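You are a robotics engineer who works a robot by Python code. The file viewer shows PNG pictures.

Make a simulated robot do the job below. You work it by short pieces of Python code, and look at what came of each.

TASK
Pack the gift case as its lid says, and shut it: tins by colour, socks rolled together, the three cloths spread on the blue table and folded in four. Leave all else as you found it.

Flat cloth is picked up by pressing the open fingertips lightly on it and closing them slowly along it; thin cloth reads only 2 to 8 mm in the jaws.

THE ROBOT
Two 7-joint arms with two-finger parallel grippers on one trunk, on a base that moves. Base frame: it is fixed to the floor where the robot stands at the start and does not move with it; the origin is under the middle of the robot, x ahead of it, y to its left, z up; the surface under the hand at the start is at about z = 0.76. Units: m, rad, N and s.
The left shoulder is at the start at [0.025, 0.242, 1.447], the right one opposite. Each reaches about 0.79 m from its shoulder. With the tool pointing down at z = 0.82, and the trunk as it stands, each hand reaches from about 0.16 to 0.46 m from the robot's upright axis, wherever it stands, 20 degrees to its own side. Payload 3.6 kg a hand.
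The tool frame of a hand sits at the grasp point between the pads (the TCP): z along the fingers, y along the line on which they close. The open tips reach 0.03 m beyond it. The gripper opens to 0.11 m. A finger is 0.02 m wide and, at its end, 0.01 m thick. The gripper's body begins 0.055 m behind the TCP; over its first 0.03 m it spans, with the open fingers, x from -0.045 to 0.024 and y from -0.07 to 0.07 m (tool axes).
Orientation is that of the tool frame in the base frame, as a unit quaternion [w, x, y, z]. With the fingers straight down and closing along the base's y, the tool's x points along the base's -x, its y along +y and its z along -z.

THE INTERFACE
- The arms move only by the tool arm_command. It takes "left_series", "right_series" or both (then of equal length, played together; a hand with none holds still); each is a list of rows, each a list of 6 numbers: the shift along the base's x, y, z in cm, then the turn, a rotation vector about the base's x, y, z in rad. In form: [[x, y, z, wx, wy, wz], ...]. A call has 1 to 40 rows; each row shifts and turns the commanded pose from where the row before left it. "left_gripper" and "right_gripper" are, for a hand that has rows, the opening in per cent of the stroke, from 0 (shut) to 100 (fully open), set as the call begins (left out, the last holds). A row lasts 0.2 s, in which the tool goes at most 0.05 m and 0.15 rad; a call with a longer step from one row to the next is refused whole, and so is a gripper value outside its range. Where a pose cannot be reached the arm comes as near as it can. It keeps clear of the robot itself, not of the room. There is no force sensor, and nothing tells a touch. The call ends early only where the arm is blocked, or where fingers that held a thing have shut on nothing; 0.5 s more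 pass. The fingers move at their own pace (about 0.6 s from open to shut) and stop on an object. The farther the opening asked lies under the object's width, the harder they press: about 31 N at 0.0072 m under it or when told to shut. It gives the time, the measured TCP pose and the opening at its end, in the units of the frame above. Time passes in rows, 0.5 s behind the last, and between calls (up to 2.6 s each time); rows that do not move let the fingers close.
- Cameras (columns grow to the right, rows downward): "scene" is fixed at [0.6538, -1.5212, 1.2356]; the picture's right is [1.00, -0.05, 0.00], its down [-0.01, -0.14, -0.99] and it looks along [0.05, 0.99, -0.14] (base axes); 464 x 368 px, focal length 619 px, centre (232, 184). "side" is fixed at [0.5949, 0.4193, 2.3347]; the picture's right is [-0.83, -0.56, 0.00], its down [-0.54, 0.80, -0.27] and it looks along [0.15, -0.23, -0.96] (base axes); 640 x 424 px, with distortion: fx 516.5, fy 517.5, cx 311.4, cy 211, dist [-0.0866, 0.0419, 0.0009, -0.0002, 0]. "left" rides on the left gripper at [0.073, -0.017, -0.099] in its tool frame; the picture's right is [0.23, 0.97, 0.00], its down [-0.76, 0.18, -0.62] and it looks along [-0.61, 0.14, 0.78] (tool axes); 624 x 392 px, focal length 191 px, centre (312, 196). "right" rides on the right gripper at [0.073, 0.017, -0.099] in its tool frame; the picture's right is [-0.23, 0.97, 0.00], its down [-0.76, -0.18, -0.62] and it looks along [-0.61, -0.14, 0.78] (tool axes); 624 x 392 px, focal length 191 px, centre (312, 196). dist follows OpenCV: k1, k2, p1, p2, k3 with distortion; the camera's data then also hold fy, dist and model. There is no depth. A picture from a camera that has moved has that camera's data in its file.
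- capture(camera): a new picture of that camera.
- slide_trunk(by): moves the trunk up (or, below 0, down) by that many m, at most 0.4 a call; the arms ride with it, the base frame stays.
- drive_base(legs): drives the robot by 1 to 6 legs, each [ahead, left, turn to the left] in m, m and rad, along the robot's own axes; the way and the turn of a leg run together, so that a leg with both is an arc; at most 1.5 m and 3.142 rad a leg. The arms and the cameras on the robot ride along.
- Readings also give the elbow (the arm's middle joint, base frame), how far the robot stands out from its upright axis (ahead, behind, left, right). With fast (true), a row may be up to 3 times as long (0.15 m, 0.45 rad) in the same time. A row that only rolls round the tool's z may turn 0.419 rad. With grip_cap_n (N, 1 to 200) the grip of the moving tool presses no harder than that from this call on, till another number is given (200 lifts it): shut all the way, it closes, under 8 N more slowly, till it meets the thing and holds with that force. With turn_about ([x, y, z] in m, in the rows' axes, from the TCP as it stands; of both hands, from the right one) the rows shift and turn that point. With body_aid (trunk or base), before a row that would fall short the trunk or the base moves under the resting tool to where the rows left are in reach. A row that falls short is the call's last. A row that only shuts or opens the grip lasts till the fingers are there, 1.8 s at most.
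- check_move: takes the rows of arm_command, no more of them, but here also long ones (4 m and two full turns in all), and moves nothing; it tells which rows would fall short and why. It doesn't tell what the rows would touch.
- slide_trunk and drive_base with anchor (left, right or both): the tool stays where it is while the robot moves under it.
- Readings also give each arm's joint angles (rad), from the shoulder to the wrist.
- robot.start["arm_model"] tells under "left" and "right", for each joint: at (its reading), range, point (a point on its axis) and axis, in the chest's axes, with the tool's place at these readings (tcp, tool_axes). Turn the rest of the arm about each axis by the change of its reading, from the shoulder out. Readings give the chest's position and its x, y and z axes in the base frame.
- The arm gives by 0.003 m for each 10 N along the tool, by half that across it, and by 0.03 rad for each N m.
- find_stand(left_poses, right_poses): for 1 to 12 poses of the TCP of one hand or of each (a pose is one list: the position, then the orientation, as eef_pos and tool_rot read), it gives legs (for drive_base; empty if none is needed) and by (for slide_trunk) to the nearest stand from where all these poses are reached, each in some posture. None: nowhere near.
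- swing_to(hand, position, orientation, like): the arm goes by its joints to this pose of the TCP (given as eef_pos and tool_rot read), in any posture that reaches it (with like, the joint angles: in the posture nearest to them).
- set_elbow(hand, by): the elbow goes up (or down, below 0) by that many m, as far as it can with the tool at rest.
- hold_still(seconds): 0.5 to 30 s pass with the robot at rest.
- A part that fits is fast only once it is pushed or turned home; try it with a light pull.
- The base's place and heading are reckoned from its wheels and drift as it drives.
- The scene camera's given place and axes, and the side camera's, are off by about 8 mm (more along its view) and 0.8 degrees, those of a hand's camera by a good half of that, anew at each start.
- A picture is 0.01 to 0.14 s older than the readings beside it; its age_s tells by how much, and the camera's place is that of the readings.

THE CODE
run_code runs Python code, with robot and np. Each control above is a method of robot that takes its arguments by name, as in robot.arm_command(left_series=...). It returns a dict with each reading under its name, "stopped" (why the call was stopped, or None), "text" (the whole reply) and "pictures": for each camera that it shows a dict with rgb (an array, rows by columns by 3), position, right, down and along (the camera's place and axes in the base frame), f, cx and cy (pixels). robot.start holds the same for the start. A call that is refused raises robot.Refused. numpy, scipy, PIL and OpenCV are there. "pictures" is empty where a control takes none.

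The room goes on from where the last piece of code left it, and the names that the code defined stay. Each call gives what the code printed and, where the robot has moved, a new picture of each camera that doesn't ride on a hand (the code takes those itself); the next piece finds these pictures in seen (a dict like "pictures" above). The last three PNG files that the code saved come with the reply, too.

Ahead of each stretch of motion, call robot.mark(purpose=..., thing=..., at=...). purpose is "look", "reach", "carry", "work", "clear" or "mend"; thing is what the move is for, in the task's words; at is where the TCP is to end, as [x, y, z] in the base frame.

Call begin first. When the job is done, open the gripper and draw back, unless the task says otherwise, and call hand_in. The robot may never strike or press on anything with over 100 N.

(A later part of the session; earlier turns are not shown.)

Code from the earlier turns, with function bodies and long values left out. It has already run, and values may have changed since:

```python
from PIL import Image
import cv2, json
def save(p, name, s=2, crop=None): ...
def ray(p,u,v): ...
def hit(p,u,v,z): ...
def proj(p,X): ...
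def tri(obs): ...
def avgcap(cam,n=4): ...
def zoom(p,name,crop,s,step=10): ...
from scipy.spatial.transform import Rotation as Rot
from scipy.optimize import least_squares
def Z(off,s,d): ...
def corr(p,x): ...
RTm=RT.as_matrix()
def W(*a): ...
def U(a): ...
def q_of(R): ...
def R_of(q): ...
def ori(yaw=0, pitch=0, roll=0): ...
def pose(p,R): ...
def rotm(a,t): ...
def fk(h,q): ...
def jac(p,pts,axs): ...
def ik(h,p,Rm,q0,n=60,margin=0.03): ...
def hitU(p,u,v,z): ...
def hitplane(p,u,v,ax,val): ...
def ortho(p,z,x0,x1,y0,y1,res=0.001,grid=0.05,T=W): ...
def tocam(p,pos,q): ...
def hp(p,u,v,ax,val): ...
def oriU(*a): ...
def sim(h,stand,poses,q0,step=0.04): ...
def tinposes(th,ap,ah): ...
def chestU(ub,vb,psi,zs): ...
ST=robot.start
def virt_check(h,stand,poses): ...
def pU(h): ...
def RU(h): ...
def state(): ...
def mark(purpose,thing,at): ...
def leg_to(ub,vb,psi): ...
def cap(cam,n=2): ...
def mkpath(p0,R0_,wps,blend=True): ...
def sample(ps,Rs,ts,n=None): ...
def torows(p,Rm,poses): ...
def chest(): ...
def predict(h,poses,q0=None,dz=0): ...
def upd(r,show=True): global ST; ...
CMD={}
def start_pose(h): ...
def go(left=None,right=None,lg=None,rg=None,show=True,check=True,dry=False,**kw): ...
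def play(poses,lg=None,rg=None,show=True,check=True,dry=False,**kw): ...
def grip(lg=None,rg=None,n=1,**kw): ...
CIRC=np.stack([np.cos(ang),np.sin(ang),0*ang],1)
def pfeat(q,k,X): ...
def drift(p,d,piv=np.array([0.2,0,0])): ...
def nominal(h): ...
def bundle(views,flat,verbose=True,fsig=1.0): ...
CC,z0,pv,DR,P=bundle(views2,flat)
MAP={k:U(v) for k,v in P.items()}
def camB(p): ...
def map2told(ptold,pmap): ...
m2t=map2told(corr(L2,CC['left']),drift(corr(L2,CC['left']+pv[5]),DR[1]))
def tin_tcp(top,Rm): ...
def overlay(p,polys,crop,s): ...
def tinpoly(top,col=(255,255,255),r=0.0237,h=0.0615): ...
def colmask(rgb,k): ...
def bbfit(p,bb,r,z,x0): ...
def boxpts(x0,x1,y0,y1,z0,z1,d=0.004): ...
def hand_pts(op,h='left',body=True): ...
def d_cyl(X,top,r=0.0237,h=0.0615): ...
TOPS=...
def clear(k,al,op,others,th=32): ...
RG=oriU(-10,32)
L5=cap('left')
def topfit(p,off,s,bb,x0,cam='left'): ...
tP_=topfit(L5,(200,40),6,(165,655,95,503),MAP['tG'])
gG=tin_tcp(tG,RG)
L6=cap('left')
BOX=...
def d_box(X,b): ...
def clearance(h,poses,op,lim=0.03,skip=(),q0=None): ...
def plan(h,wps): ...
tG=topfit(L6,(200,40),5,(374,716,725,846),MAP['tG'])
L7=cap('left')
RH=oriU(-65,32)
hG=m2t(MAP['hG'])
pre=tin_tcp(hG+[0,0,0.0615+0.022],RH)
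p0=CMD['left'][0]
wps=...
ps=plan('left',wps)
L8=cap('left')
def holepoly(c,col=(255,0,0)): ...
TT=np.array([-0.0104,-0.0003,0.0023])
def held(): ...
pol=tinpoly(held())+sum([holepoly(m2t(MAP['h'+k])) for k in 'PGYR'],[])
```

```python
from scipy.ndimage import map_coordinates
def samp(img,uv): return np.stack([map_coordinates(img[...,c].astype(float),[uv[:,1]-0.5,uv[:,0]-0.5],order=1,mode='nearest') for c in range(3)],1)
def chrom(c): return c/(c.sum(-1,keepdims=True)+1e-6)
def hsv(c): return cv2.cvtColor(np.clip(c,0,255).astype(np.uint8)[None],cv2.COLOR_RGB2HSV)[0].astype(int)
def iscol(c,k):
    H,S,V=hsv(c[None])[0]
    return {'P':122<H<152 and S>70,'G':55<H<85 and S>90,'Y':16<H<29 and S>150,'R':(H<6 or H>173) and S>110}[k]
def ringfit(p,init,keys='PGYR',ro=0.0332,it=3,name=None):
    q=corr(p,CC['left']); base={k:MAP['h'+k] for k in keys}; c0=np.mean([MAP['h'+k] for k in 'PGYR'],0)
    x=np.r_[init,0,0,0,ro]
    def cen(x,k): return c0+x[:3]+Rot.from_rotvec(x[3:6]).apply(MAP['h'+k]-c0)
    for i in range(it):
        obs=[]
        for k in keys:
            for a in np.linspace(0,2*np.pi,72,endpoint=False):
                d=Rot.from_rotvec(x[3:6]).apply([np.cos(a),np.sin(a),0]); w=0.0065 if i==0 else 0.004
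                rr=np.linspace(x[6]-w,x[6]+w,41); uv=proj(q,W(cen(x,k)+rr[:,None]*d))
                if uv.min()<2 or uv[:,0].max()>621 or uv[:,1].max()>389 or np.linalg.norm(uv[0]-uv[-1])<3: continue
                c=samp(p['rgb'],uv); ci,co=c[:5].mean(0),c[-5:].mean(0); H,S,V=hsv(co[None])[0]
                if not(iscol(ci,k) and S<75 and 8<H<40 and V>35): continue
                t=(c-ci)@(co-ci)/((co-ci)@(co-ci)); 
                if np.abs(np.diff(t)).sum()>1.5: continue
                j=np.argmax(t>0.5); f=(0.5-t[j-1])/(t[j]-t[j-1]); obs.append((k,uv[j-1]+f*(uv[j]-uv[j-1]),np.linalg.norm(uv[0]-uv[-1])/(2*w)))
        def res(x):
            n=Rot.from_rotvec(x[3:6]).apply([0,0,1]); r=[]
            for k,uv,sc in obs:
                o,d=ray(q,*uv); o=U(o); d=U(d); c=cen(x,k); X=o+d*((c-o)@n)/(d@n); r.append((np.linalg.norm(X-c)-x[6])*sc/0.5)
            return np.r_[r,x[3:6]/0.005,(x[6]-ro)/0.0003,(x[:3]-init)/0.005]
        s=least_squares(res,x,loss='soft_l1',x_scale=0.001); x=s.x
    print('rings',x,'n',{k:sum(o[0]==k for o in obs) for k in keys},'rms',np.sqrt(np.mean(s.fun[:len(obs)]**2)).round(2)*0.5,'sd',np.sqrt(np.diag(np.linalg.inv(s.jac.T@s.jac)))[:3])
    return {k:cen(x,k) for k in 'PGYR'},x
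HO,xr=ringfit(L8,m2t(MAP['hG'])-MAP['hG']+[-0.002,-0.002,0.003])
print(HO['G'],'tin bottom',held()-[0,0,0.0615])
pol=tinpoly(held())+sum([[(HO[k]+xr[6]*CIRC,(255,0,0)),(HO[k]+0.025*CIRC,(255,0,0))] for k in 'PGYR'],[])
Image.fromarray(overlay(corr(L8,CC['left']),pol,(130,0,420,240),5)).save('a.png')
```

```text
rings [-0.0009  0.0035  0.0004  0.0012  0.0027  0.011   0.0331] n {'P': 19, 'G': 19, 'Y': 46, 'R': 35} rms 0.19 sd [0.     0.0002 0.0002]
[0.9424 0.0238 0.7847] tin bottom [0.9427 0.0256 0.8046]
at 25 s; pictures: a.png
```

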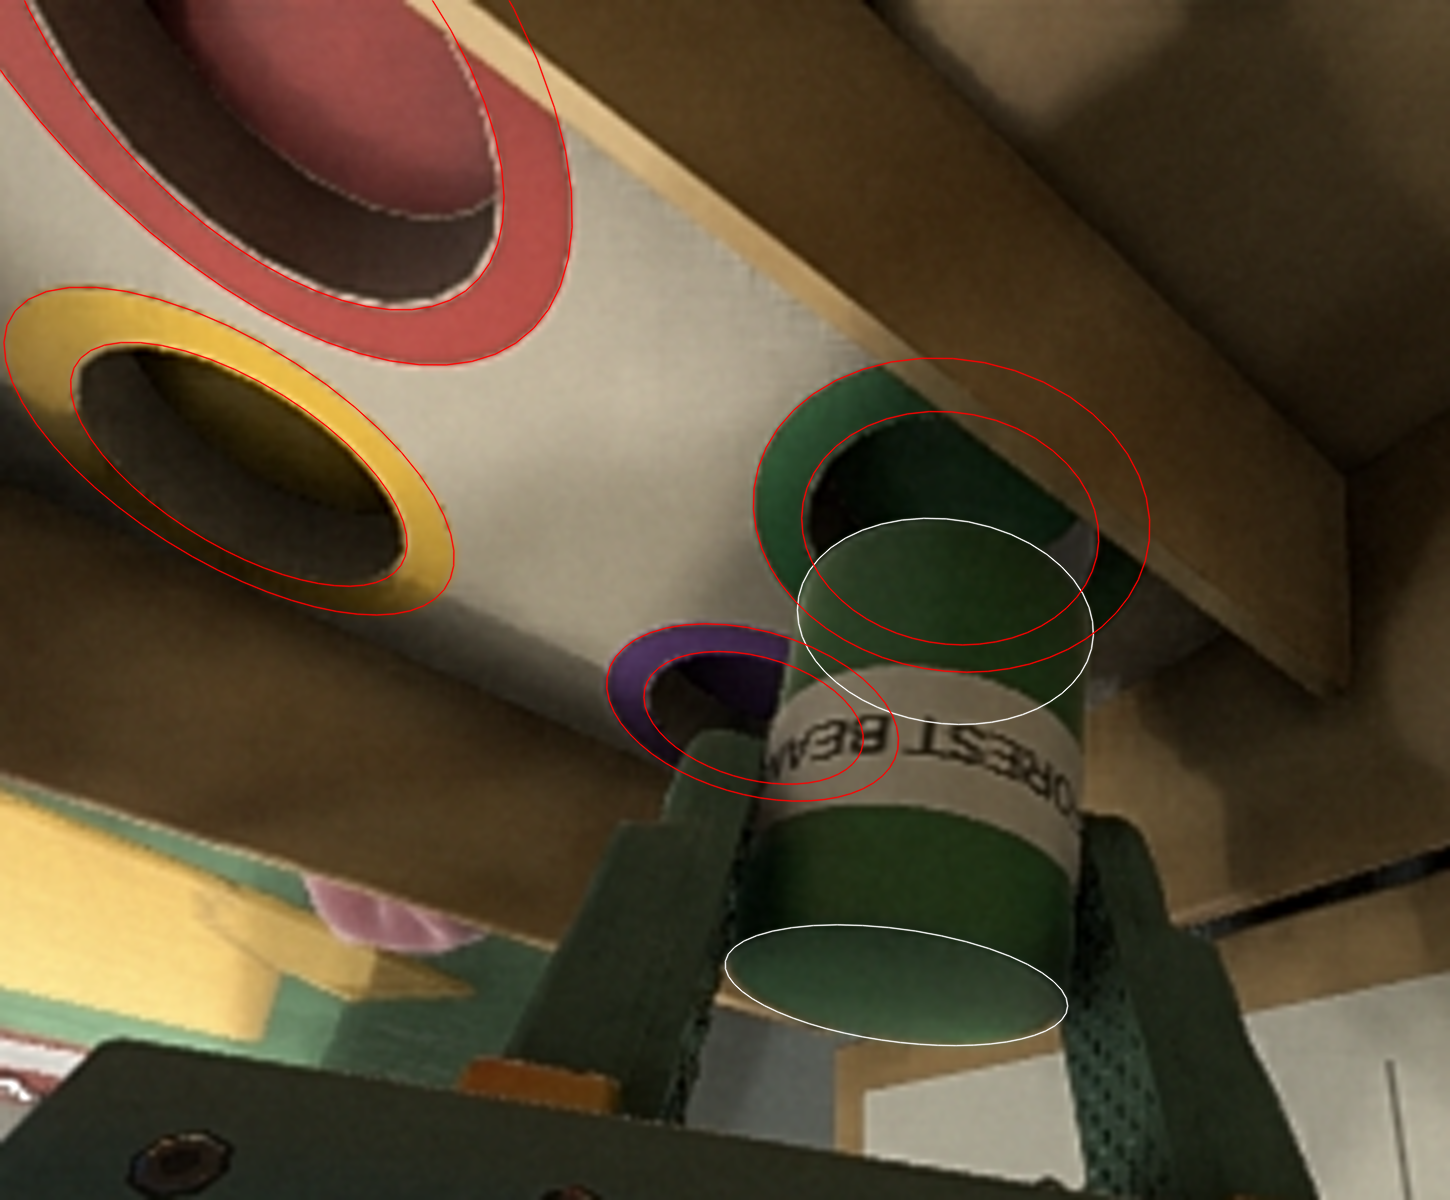

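```python
q=corr(L8,CC['left'])
for dz in(0.014,0.016,0.018,0.02): print(dz,(proj(q,W(HO['R']-[0,0,dz]+0.0245*CIRC))[:,1].max())*5)
d=HO['G']+[0,0,0.004]-(held()-[0,0,0.0615])
go(left=[(CMD['left'][0]+d,None,0.006)])
L9=cap('left')
HO,xr=ringfit(L9,xr[:3]); print(HO['G'],'tin bottom',held()-[0,0,0.0615])
def showins(p,HO,name='a.png'):
    pol=tinpoly(held())+sum([[(HO[k]+0.0331*CIRC,(255,0,0)),(HO[k]+0.0245*CIRC,(255,0,0))] for k in 'PGYR'],[])
    Image.fromarray(np.hstack([overlay(corr(p,CC['left']),pl,(240,70,400,220),5) for pl in(pol,[])])).save(name)
showins(L9,HO)
```

```text
0.014 238.4957738061749
0.016 229.2194652946833
0.018 220.0332794337193
0.02 210.9359092117147
left err mm [-0.2  0.6 -1.1] rot [-0.004 -0.006  0.006]
t 26.2 base [ 0.1934 -0.0128] -67.7 chest [ 0.2174 -0.0709  1.1716] out [0.55, 0.32, 0.76, 0.42]
  left [0.9379 0.0328 0.8468] z [ 0.23 -0.48 -0.84] y [0.9  0.43 0.  ] open 0.0456 elbow [ 0.75 -0.09  1.14] q [1.65 0.8  2.09 1.44 1.47 1.77 0.26]
  right [ 0.2887 -0.509   1.0104] z [-0.01 -0.01 -1.  ] y [ 0.92  0.38 -0.01] open 0.1101 elbow [ 0.01 -0.48  1.25] q [ 2.05  0.45 -1.88  1.72 -1.81  1.64 -2.44]
rings [-0.0008  0.0034  0.      0.0033  0.0028  0.01    0.0331] n {'P': 18, 'G': 16, 'Y': 50, 'R': 37} rms 0.195 sd [0.     0.0002 0.0002]
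[0.9425 0.0235 0.7844] tin bottom [0.9419 0.0236 0.7889]
at 26 s; pictures: scene, side, a.png
```

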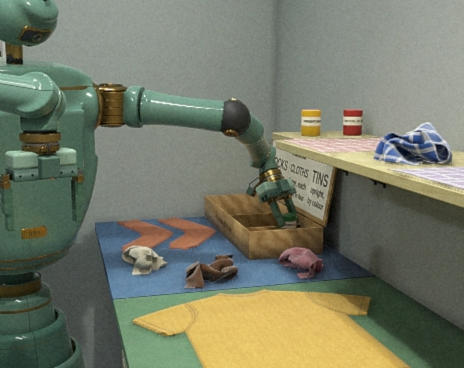

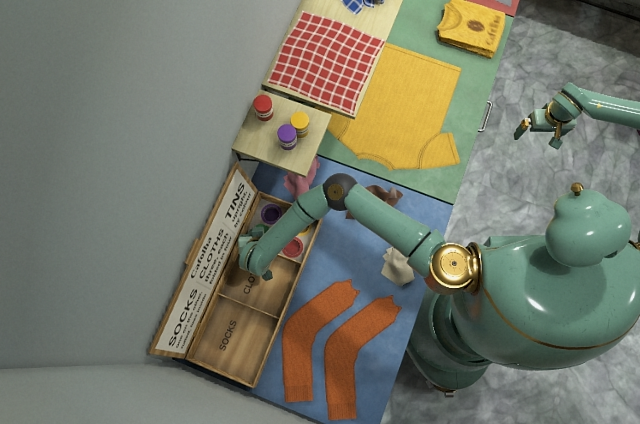

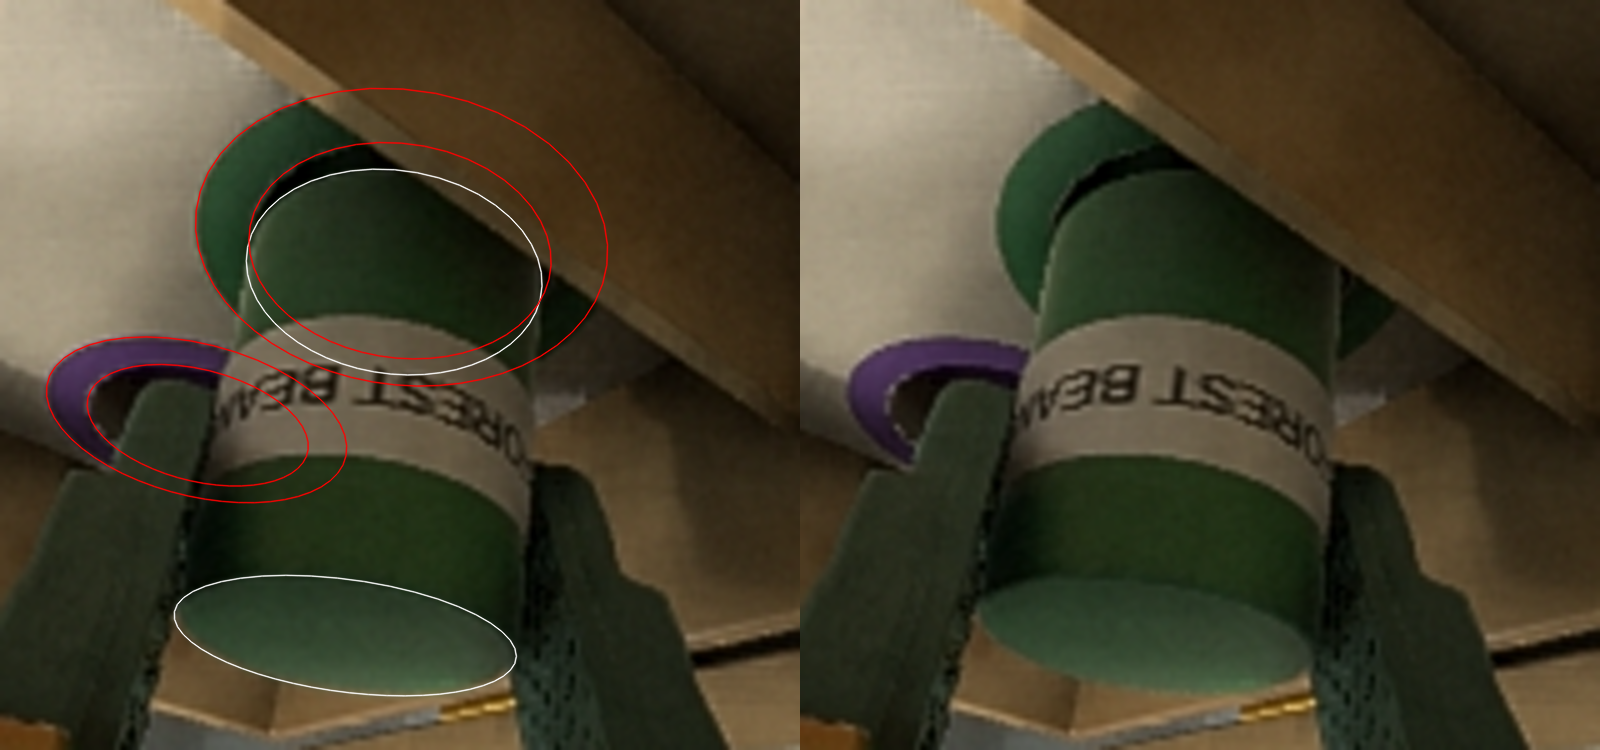

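```python
def insert(k,HO):
    b=held()-[0,0,0.0615]; d=HO[k]-b; c=CMD['left'][0]; e0=pU('left')-c
    mark('carry',NAME[k]+' tin',c+d-[0,0,0.0175])
    go(left=[(c+d+[0,0,0.002],None,0.005),(c+d-[0,0,0.005],None,0.004)],show=False)
    e=pU('left')-CMD['left'][0]; print('err at entry',e*1000,'before',e0*1000)
    if e[2]-e0[2]>0.0012: return False
    go(left=[(c+d-[0,0,0.0172],None,0.006)],show=False); print('err seated',(pU('left')-CMD['left'][0])*1000)
    return True
NAME=dict(P='purple',G='green',Y='yellow',R='red')
print(insert('G',HO))
L10=cap('left'); showins(L10,HO)
```

```text
err at entry [ 0.1774  0.0689 -0.8512] before [-0.2019  0.6149 -1.1263]
err seated [-0.073   0.3283 -1.3512]
True
at 28 s; pictures: scene, side, a.png
```

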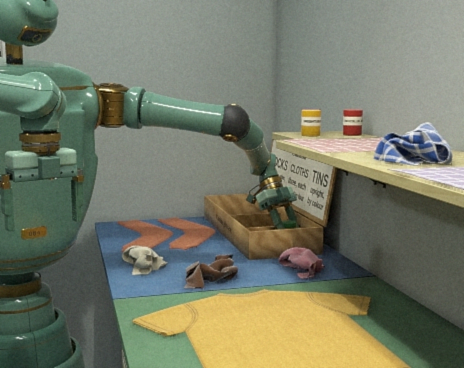

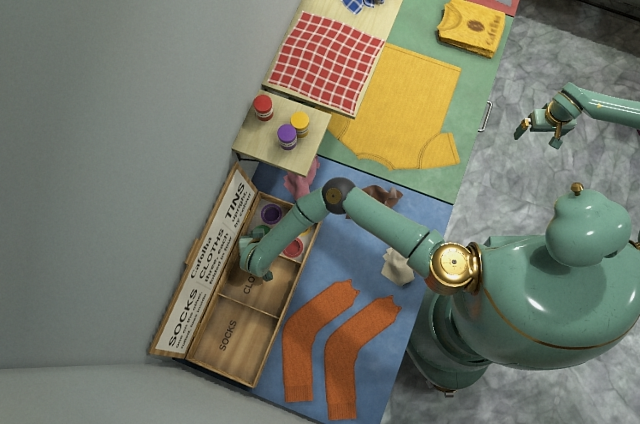

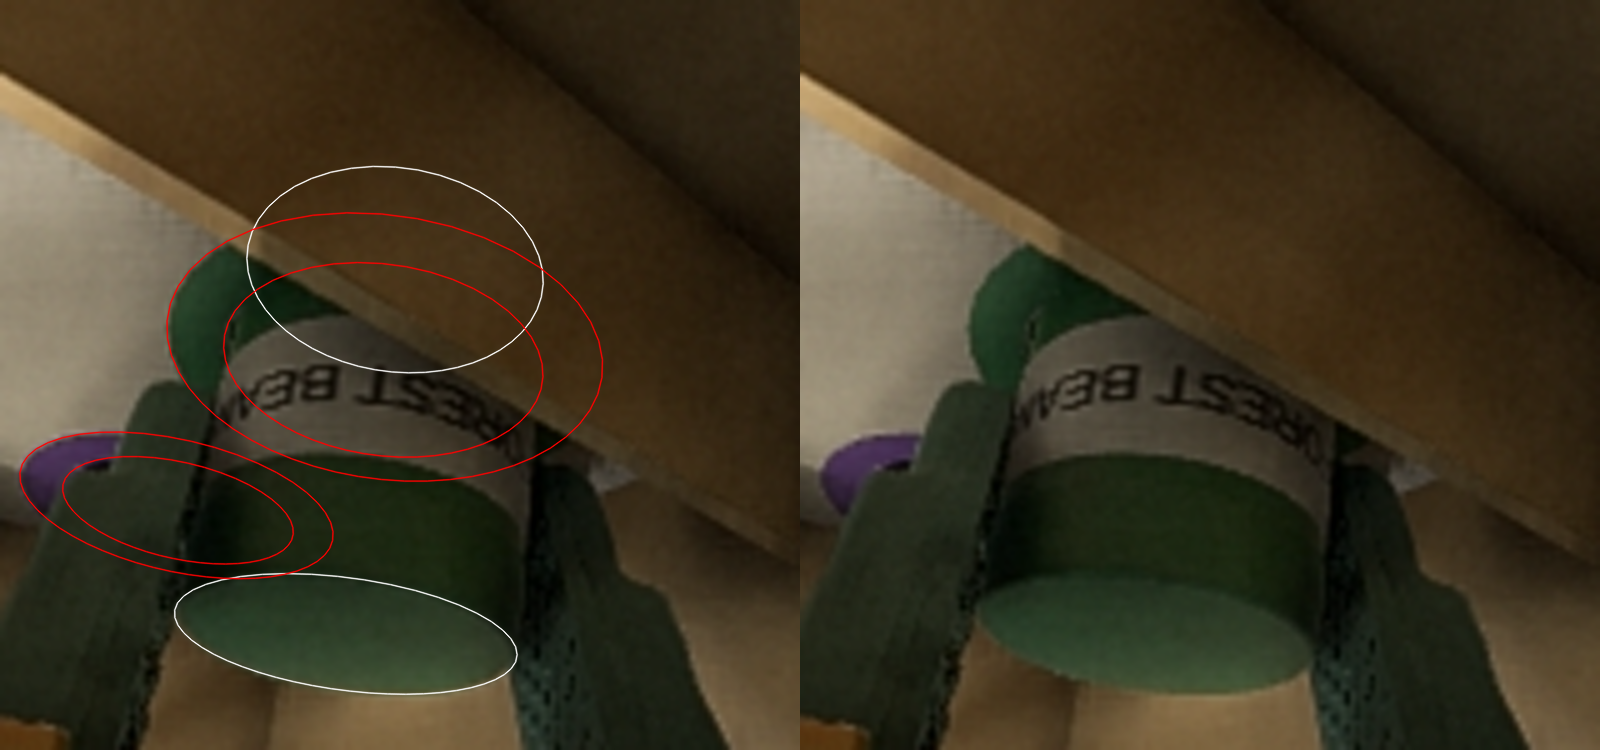

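```python
off_shelf=tG-MAP['tG']; off_hole=HO['G']-MAP['hG']; print(off_shelf,off_hole)
RPp=oriU(-88,32); gP=tin_tcp(TOPS['P']+off_shelf*[0.6,1,1],RPp)
p0=CMD['left'][0]
up=[(p0+[-0.003,0.004,0.04],RH,0.012),((0.915,0.04,0.98),oriU(-70,32),0.035),((0.91,0.02,1.17),oriU(-82,32),0.04),((0.915,-0.06,1.225),RPp,0.035),(gP-0.055*RPp[:,2]+[0,0,0.005],RPp,0.02)]
ps=plan('left',up); o=clearance('left',ps,0.06)
RHP=oriU(-72,32); preP=tin_tcp(MAP['hP']+off_hole+[0,0,0.0615+0.012],RHP)
dn=[(gP,RPp,0.02),(gP+[0,0,0.02],RPp,0.02),((0.915,-0.02,1.19),oriU(-80,32),0.035),((0.915,-0.02,1.05),RHP,0.035),(preP+[-0.012,0.01,0.06],RHP,0.035),(preP,RHP,0.015),(preP-[0,0,0.029],RHP,0.015)]
ps2=sample(*mkpath(*ps[-1],dn)); o2=clearance('left',ps2,0.056,q0=o[-1][1],lim=0.05)
print([x[2][3].round(2) for x in o2[::3]])
```

```text
[0.0048 0.0055 0.    ] [-0.0012  0.0039  0.    ]
left 18 rows; ik err 0.0 end q [2.33 0.36 1.39 1.29 0.57 2.48 0.21] elbow [ 0.66 -0.16  1.33] {('caseB', 'hand'): (0.007, 0), ('lid', 'hand'): (0.013, 0)}
left 22 rows; ik err 0.0 end q [1.42 0.58 2.02 1.4  1.62 1.94 0.3 ] elbow [ 0.71 -0.14  1.08] {('shelf', 'hand'): (0.029, 2), ('shelf', 'arm'): (0.004, 16), ('lid', 'hand'): (0.011, 21), ('caseB', 'hand'): (0.006, 21), ('caseR', 'hand'): (0.011, 20), ('table', 'hand'): (0.038, 21)}
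[array([ 0.66, -0.17,  1.32]), array([ 0.66, -0.18,  1.3 ]), array([ 0.68, -0.14,  1.33]), array([ 0.7 , -0.14,  1.3 ]), array([ 0.71, -0.16,  1.22]), array([ 0.72, -0.15,  1.14]), array([ 0.72, -0.15,  1.11]), array([ 0.71, -0.14,  1.08])]
at 28 s; pictures: none, as the robot has not moved
```

```python
for al in(-72,-85,-95):
    RHP=oriU(al,32); preP=tin_tcp(MAP['hP']+off_hole+[0,0,0.0615+0.012],RHP)
    dn=[(gP,RPp,0.02),(gP+[0,0,0.02],RPp,0.02),((0.915,0.0,1.19),oriU(-88,32),0.035),((0.915,0.02,1.05),RHP,0.035),(preP+[-0.012,0.02,0.06],RHP,0.035),(preP,RHP,0.015),(preP-[0,0,0.029],RHP,0.015)]
    ps2=sample(*mkpath(*ps[-1],dn)); o2=clearance('left',ps2,0.056,q0=o[-1][1],lim=0.05)
    print([x[2][4].round(2) for x in o2[-7:]])
zoom(seen['side'],'a.png',(230,120,480,320),5);
```

```text
left 23 rows; ik err 0.0 end q [1.49 0.61 2.06 1.4  1.59 1.86 0.3 ] elbow [ 0.72 -0.14  1.1 ] {('shelf', 'hand'): (0.028, 2), ('lid', 'hand'): (0.011, 22), ('shelf', 'arm'): (0.001, 20), ('caseB', 'hand'): (0.006, 22), ('caseR', 'hand'): (0.011, 21), ('table', 'hand'): (0.038, 22)}
[array([ 0.8 , -0.08,  1.13]), array([ 0.8 , -0.09,  1.12]), array([ 0.8 , -0.09,  1.11]), array([ 0.8 , -0.09,  1.09]), array([ 0.8 , -0.09,  1.08]), array([ 0.8 , -0.09,  1.07]), array([ 0.8 , -0.09,  1.06])]
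left 23 rows; ik err 0.0 end q [1.58 0.73 2.14 1.25 1.38 1.81 0.15] elbow [ 0.74 -0.11  1.12] {('shelf', 'hand'): (0.028, 2), ('lid', 'hand'): (0.002, 22), ('shelf', 'arm'): (-0.001, 20), ('caseB', 'hand'): (0.005, 22), ('caseR', 'hand'): (0.019, 20), ('lid', 'arm'): (0.033, 22), ('table', 'hand'): (0.038, 22)}
[array([ 0.81, -0.06,  1.15]), array([ 0.81, -0.07,  1.14]), array([ 0.81, -0.07,  1.13]), array([ 0.81, -0.07,  1.11]), array([ 0.81, -0.07,  1.1 ]), array([ 0.81, -0.07,  1.09]), array([ 0.81, -0.07,  1.08])]
left 23 rows; ik err 0.0 end q [1.63 0.81 2.21 1.13 1.21 1.77 0.08] elbow [ 0.75 -0.09  1.13] {('shelf', 'hand'): (0.028, 2), ('lid', 'hand'): (-0.007, 22), ('shelf', 'arm'): (0.008, 20), ('caseB', 'hand'): (0.002, 22), ('lid', 'arm'): (0.014, 22), ('caseR', 'hand'): (0.019, 20), ('back', 'hand'): (0.049, 20), ('table', 'hand'): (0.038, 22)}
[array([ 0.82, -0.05,  1.16]), array([ 0.82, -0.05,  1.15]), array([ 0.83, -0.05,  1.14]), array([ 0.83, -0.06,  1.12]), array([ 0.83, -0.06,  1.11]), array([ 0.83, -0.05,  1.1 ]), array([ 0.83, -0.05,  1.09])]
at 28 s; pictures: a.png
```

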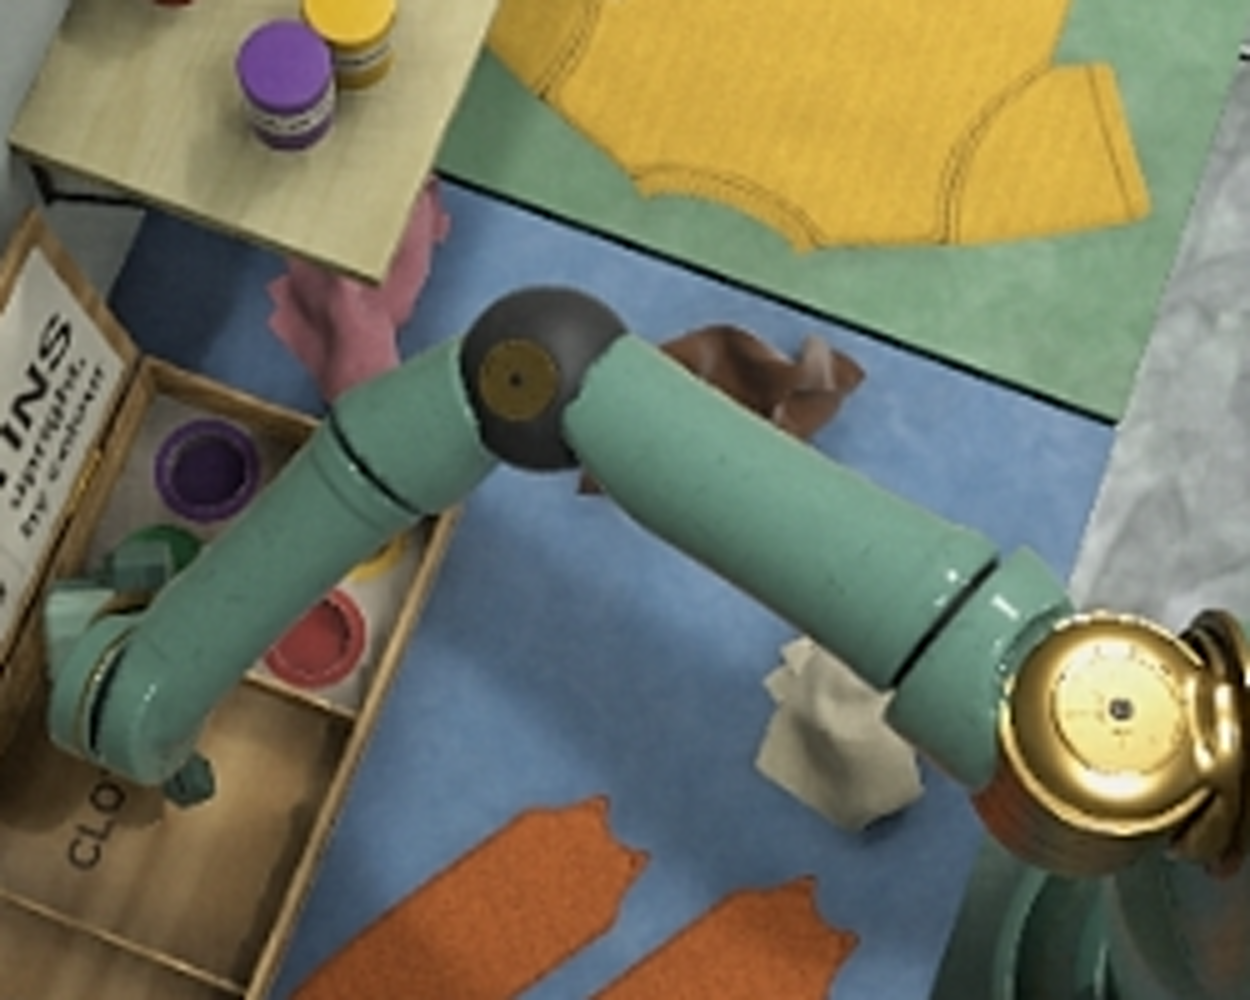

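```python
def elbow_shift(h,q,pose_,by):
    c,Rc=chest(); p=Rc.T@(pose_[0]-c); Rm=Rc.T@pose_[1]; q=np.array(q,float); z=lambda q:(Rc@fk(h,q)[2][3])[2]; z0_=z(q)
    for i in range(200):
        pp,RR,pts,axs=fk(h,q); n=np.linalg.svd(jac(pp,pts,axs))[2][-1]
        if (z(q+0.01*n)-z(q))*by<0: n=-n
        q2,e=ik(h,p,Rm,q+0.02*n,margin=0.0)
        if (z(q2)-z(q))*np.sign(by)<2e-4: break
        q=q2
        if abs(z(q)-z0_)>abs(by): break
    return q
RHP=oriU(-70,32); preP=tin_tcp(MAP['hP']+off_hole+[0,0,0.0615+0.012],RHP)
dn=[(gP,RPp,0.02),(gP+[0,0,0.02],RPp,0.02),((0.915,-0.01,1.19),oriU(-80,32),0.035),((0.915,0.0,1.05),RHP,0.035),(preP+[-0.012,0.015,0.06],RHP,0.035),(preP,RHP,0.015),(preP-[0,0,0.029],RHP,0.015)]
for by in(-0.06,-0.1,0.08,0.12,0.16):
    q1=elbow_shift('left',ST['left_joint angles'],CMD['left'],by); print('by',by,q1.round(2))
    o=clearance('left',ps,0.06,q0=q1,skip=('caseB',)); ps2=sample(*mkpath(*ps[-1],dn)); o2=clearance('left',ps2,0.056,q0=o[-1][1],lim=0.05,skip=('caseB','table','caseR'))
```

```text
by -0.06 [1.3  0.69 2.04 1.39 1.65 2.03 0.28]
left 18 rows; ik err 0.0 end q [2.23 0.38 1.3  1.29 0.5  2.72 0.01] elbow [ 0.67 -0.17  1.31] {('lid', 'hand'): (0.013, 0), ('shelf', 'arm'): (0.027, 4)}
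left 23 rows; ik err 0.0001 end q [1.11 0.47 1.81 1.42 1.84 2.23 0.4 ] elbow [ 0.68 -0.13  1.01] {('shelf', 'hand'): (0.029, 2), ('shelf', 'arm'): (0.014, 14), ('lid', 'hand'): (0.012, 22)}
by -0.1 [1.12 0.62 1.95 1.39 1.76 2.21 0.31]
left 18 rows; ik err 0.0001 end q [ 2.19  0.39  1.26  1.29  0.43  2.85 -0.1 ] elbow [ 0.68 -0.17  1.3 ] {('lid', 'hand'): (0.013, 0), ('shelf', 'arm'): (0.029, 5)}
left 23 rows; ik err 0.0001 end q [0.95 0.44 1.7  1.42 1.98 2.33 0.48] elbow [ 0.67 -0.11  0.98] {('shelf', 'hand'): (0.029, 2), ('shelf', 'arm'): (0.014, 14), ('lid', 'hand'): (0.012, 22)}
by 0.08 [2.14 1.06 2.24 1.39 1.24 1.19 0.37]
left 18 rows; ik err 0.0 end q [2.56 0.35 1.63 1.29 0.54 2.08 0.52] elbow [ 0.65 -0.12  1.38] {('lid', 'hand'): (0.013, 0)}
left 23 rows; ik err 0.0 end q [1.92 0.82 2.27 1.42 1.38 1.34 0.36] elbow [ 0.75 -0.09  1.19] {('shelf', 'hand'): (0.029, 2), ('lid', 'hand'): (0.012, 22), ('shelf', 'arm'): (0.021, 22)}
by 0.12 [2.67 1.21 2.1  1.39 0.98 0.85 0.55]
left 18 rows; ik err 0.0 end q [2.76 0.38 1.83 1.29 0.42 1.81 0.74] elbow [ 0.64 -0.08  1.4 ] {('lid', 'hand'): (0.013, 0)}
left 23 rows; ik err 0.0 end q [2.36 1.06 2.36 1.42 1.1  0.89 0.52] elbow [ 0.76 -0.    1.23] {('shelf', 'hand'): (0.029, 2), ('lid', 'hand'): (0.012, 22)}
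by 0.16 [2.67 1.21 2.1  1.39 0.98 0.85 0.55]
left 18 rows; ik err 0.0 end q [2.76 0.38 1.83 1.29 0.42 1.81 0.74] elbow [ 0.64 -0.08  1.4 ] {('lid', 'hand'): (0.013, 0)}
left 23 rows; ik err 0.0 end q [2.36 1.06 2.36 1.42 1.1  0.89 0.52] elbow [ 0.76 -0.    1.23] {('shelf', 'hand'): (0.029, 2), ('lid', 'hand'): (0.012, 22)}
at 28 s; pictures: none, as the robot has not moved
```

```python
mark('clear','green tin',up[0][0])
grip(lg=0.057,show=False)
go(left=up[:1],show=False)
mark('reach','purple tin',gP)
go(left=up[1:],lg=0.08)
ez=U(ST['left_elbow'])[2]
r=upd(robot.set_elbow(hand='left',by=float(1.39-ez)))
L11=cap('left')
pol=sum([tinpoly(TOPS[k]+off_shelf) for k in 'PYR'],[])
Image.fromarray(overlay(corr(L11,CC['left']),pol,(200,40,420,260),6)).save('a.png')
```

```text
left err mm [ 0.3  0.7 -1.1] rot [-0.004 -0.005  0.003]
t 33.6 base [ 0.1934 -0.0128] -67.7 chest [ 0.2172 -0.0707  1.1717] out [0.55, 0.32, 0.72, 0.42]
  left [ 0.9236 -0.1315  1.2114] z [ 0.02 -0.53 -0.85] y [1.   0.04 0.01] open 0.0795 elbow [ 0.66 -0.16  1.33] q [2.32 0.36 1.39 1.29 0.58 2.48 0.2 ]
  right [ 0.2886 -0.5088  1.0106] z [-0.01 -0.01 -1.  ] y [ 0.92  0.38 -0.01] open 0.1101 elbow [ 0.   -0.48  1.25] q [ 2.05  0.45 -1.88  1.72 -1.81  1.64 -2.44]
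t 34.8 base [ 0.1934 -0.0128] -67.7 chest [ 0.2173 -0.0712  1.1719] out [0.55, 0.32, 0.72, 0.42]
  left [ 0.9243 -0.1322  1.2113] z [ 0.02 -0.53 -0.85] y [1.   0.03 0.  ] open 0.0795 elbow [ 0.64 -0.11  1.39] q [2.65 0.36 1.72 1.29 0.5  1.95 0.61]
  right [ 0.2886 -0.5093  1.0101] z [-0.01 -0.01 -1.  ] y [ 0.92  0.38 -0.01] open 0.1101 elbow [ 0.   -0.48  1.25] q [ 2.05  0.45 -1.88  1.71 -1.81  1.64 -2.44]
at 35 s; pictures: scene, side, a.png
```

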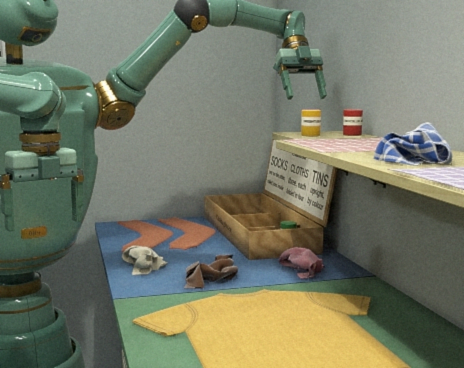

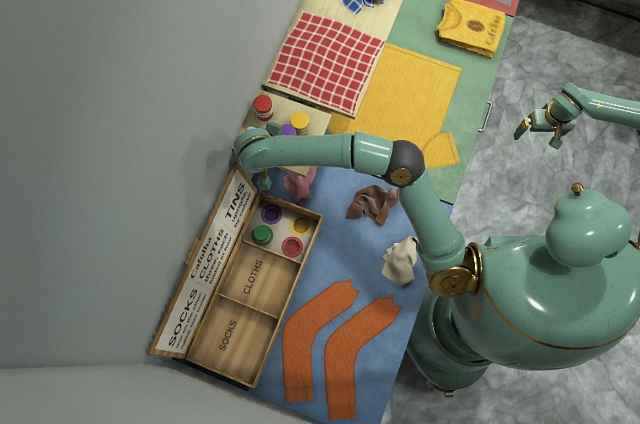

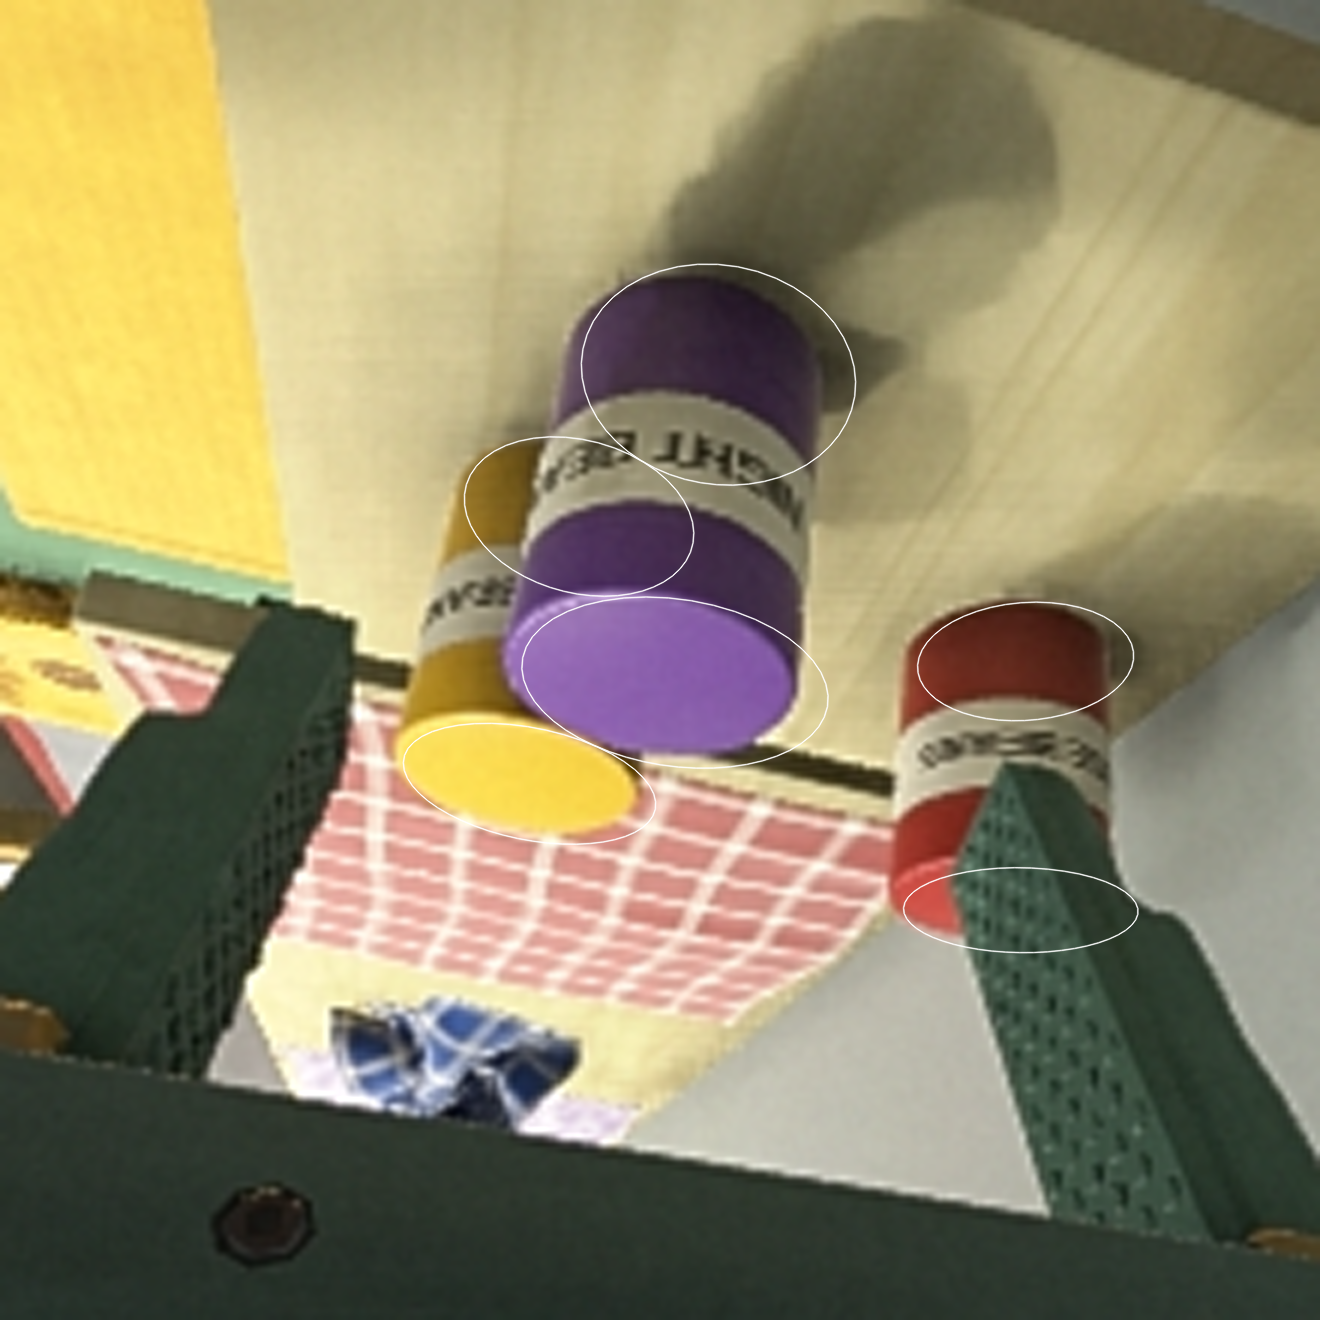

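```python
tP=topfit(L11,(200,40),6,(503,797,592,753),MAP['tP'])
CMD['left']=None
gP=tin_tcp(tP,RPp)
mark('reach','purple tin',gP)
go(left=[(gP,RPp,0.008)],show=False)
L12=cap('left')
def tinfit(p,k,x0):
    # silhouette of the coloured lid end against the rest
    q=corr(p,CC['left']); return q
Image.fromarray(overlay(corr(L12,CC['left']),tinpoly(tP),(240,70,400,240),6)).save('a.png')
```

```text
top [ 0.9236 -0.1786  1.1568] [ 0.21 -0.21 -0.34  0.42] in tool [-0.0102 -0.0025  0.0708]
at 37 s; pictures: scene, side, a.png
```

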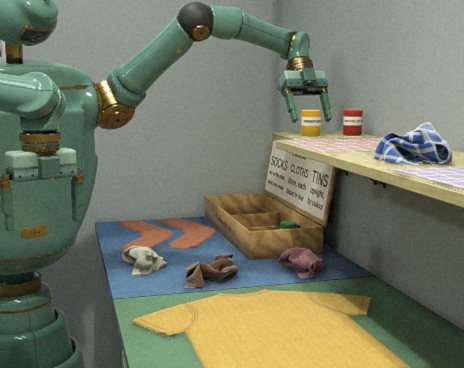

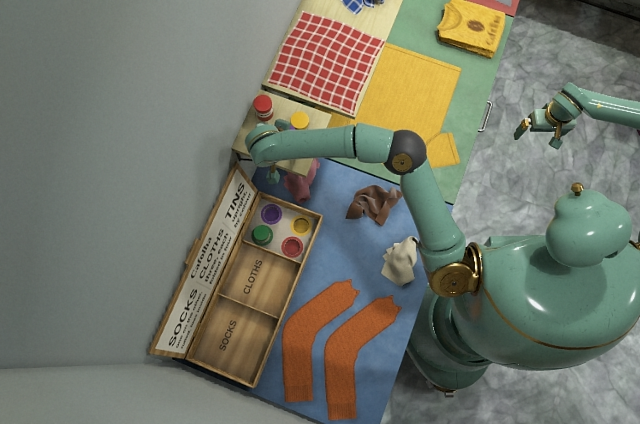

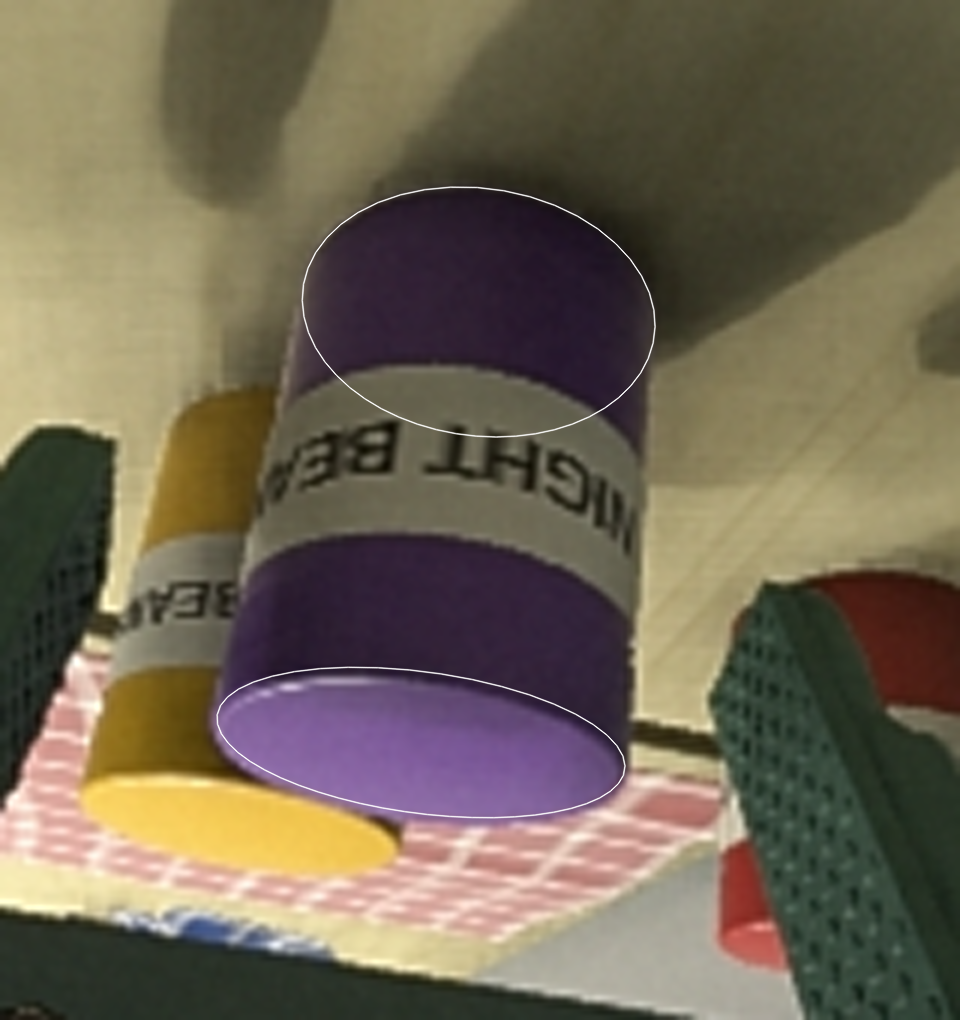

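```python
grip(lg=0,grip_cap_n=20,show=False); print(ST['left_opening'])
assert ST['left_opening']>0.04
p0=CMD['left'][0]
dn=[(p0+[0.002,0.006,0.018],RPp,0.01),(p0+[0,0.07,0.025],oriU(-85,32),0.025),((0.915,0.0,1.16),oriU(-80,32),0.03),((0.915,0.0,1.05),RHP,0.035),(preP+[-0.012,0.015,0.06],RHP,0.03),(preP+[0,0,0.003],RHP,0.012)]
ps=plan('left',dn); clearance('left',ps,0.047,lim=0.05,skip=('table',))
mark('carry','purple tin',preP)
play({'left':ps})
L13=cap('left')
HO,xr=ringfit(L13,xr[:3],keys='PYR'); print(HO['P'],'tin bottom',held()-[0,0,0.0615])
showins(L13,HO); save(L13,'b.png',2)
```

```text
0.0456
left 21 rows; ik err 0.0002 end q [2.19 0.87 2.22 1.48 1.25 1.19 0.42] elbow [ 0.75 -0.06  1.23] {('shelf', 'hand'): (0.032, 0), ('lid', 'hand'): (0.017, 20), ('caseB', 'hand'): (0.012, 20), ('caseR', 'hand'): (0.012, 20)}
left err mm [-0.6  0.6  1. ] rot [-0.002 -0.002 -0.   ]
t 43.4 base [ 0.1934 -0.0128] -67.7 chest [ 0.2175 -0.0707  1.1716] out [0.55, 0.32, 0.74, 0.42]
  left [ 0.9387 -0.0391  0.8605] z [ 0.18 -0.5  -0.85] y [0.94 0.34 0.  ] open 0.0456 elbow [ 0.74 -0.09  1.21] q [2.02 0.78 2.17 1.49 1.34 1.39 0.36]
  right [ 0.2888 -0.509   1.0104] z [-0.01 -0.01 -1.  ] y [ 0.92  0.38 -0.01] open 0.1101 elbow [ 0.01 -0.48  1.25] q [ 2.05  0.45 -1.88  1.72 -1.81  1.64 -2.44]
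rings [-0.0022  0.0027  0.0001 -0.0014  0.0004  0.0115  0.0332] n {'P': 23, 'Y': 23, 'R': 0} rms 0.165 sd [0.0001 0.0004 0.0005]
[ 0.9419 -0.0493  0.7849] tin bottom [ 0.9418 -0.0487  0.8026]
at 43 s; pictures: scene, side, a.png, b.png
```

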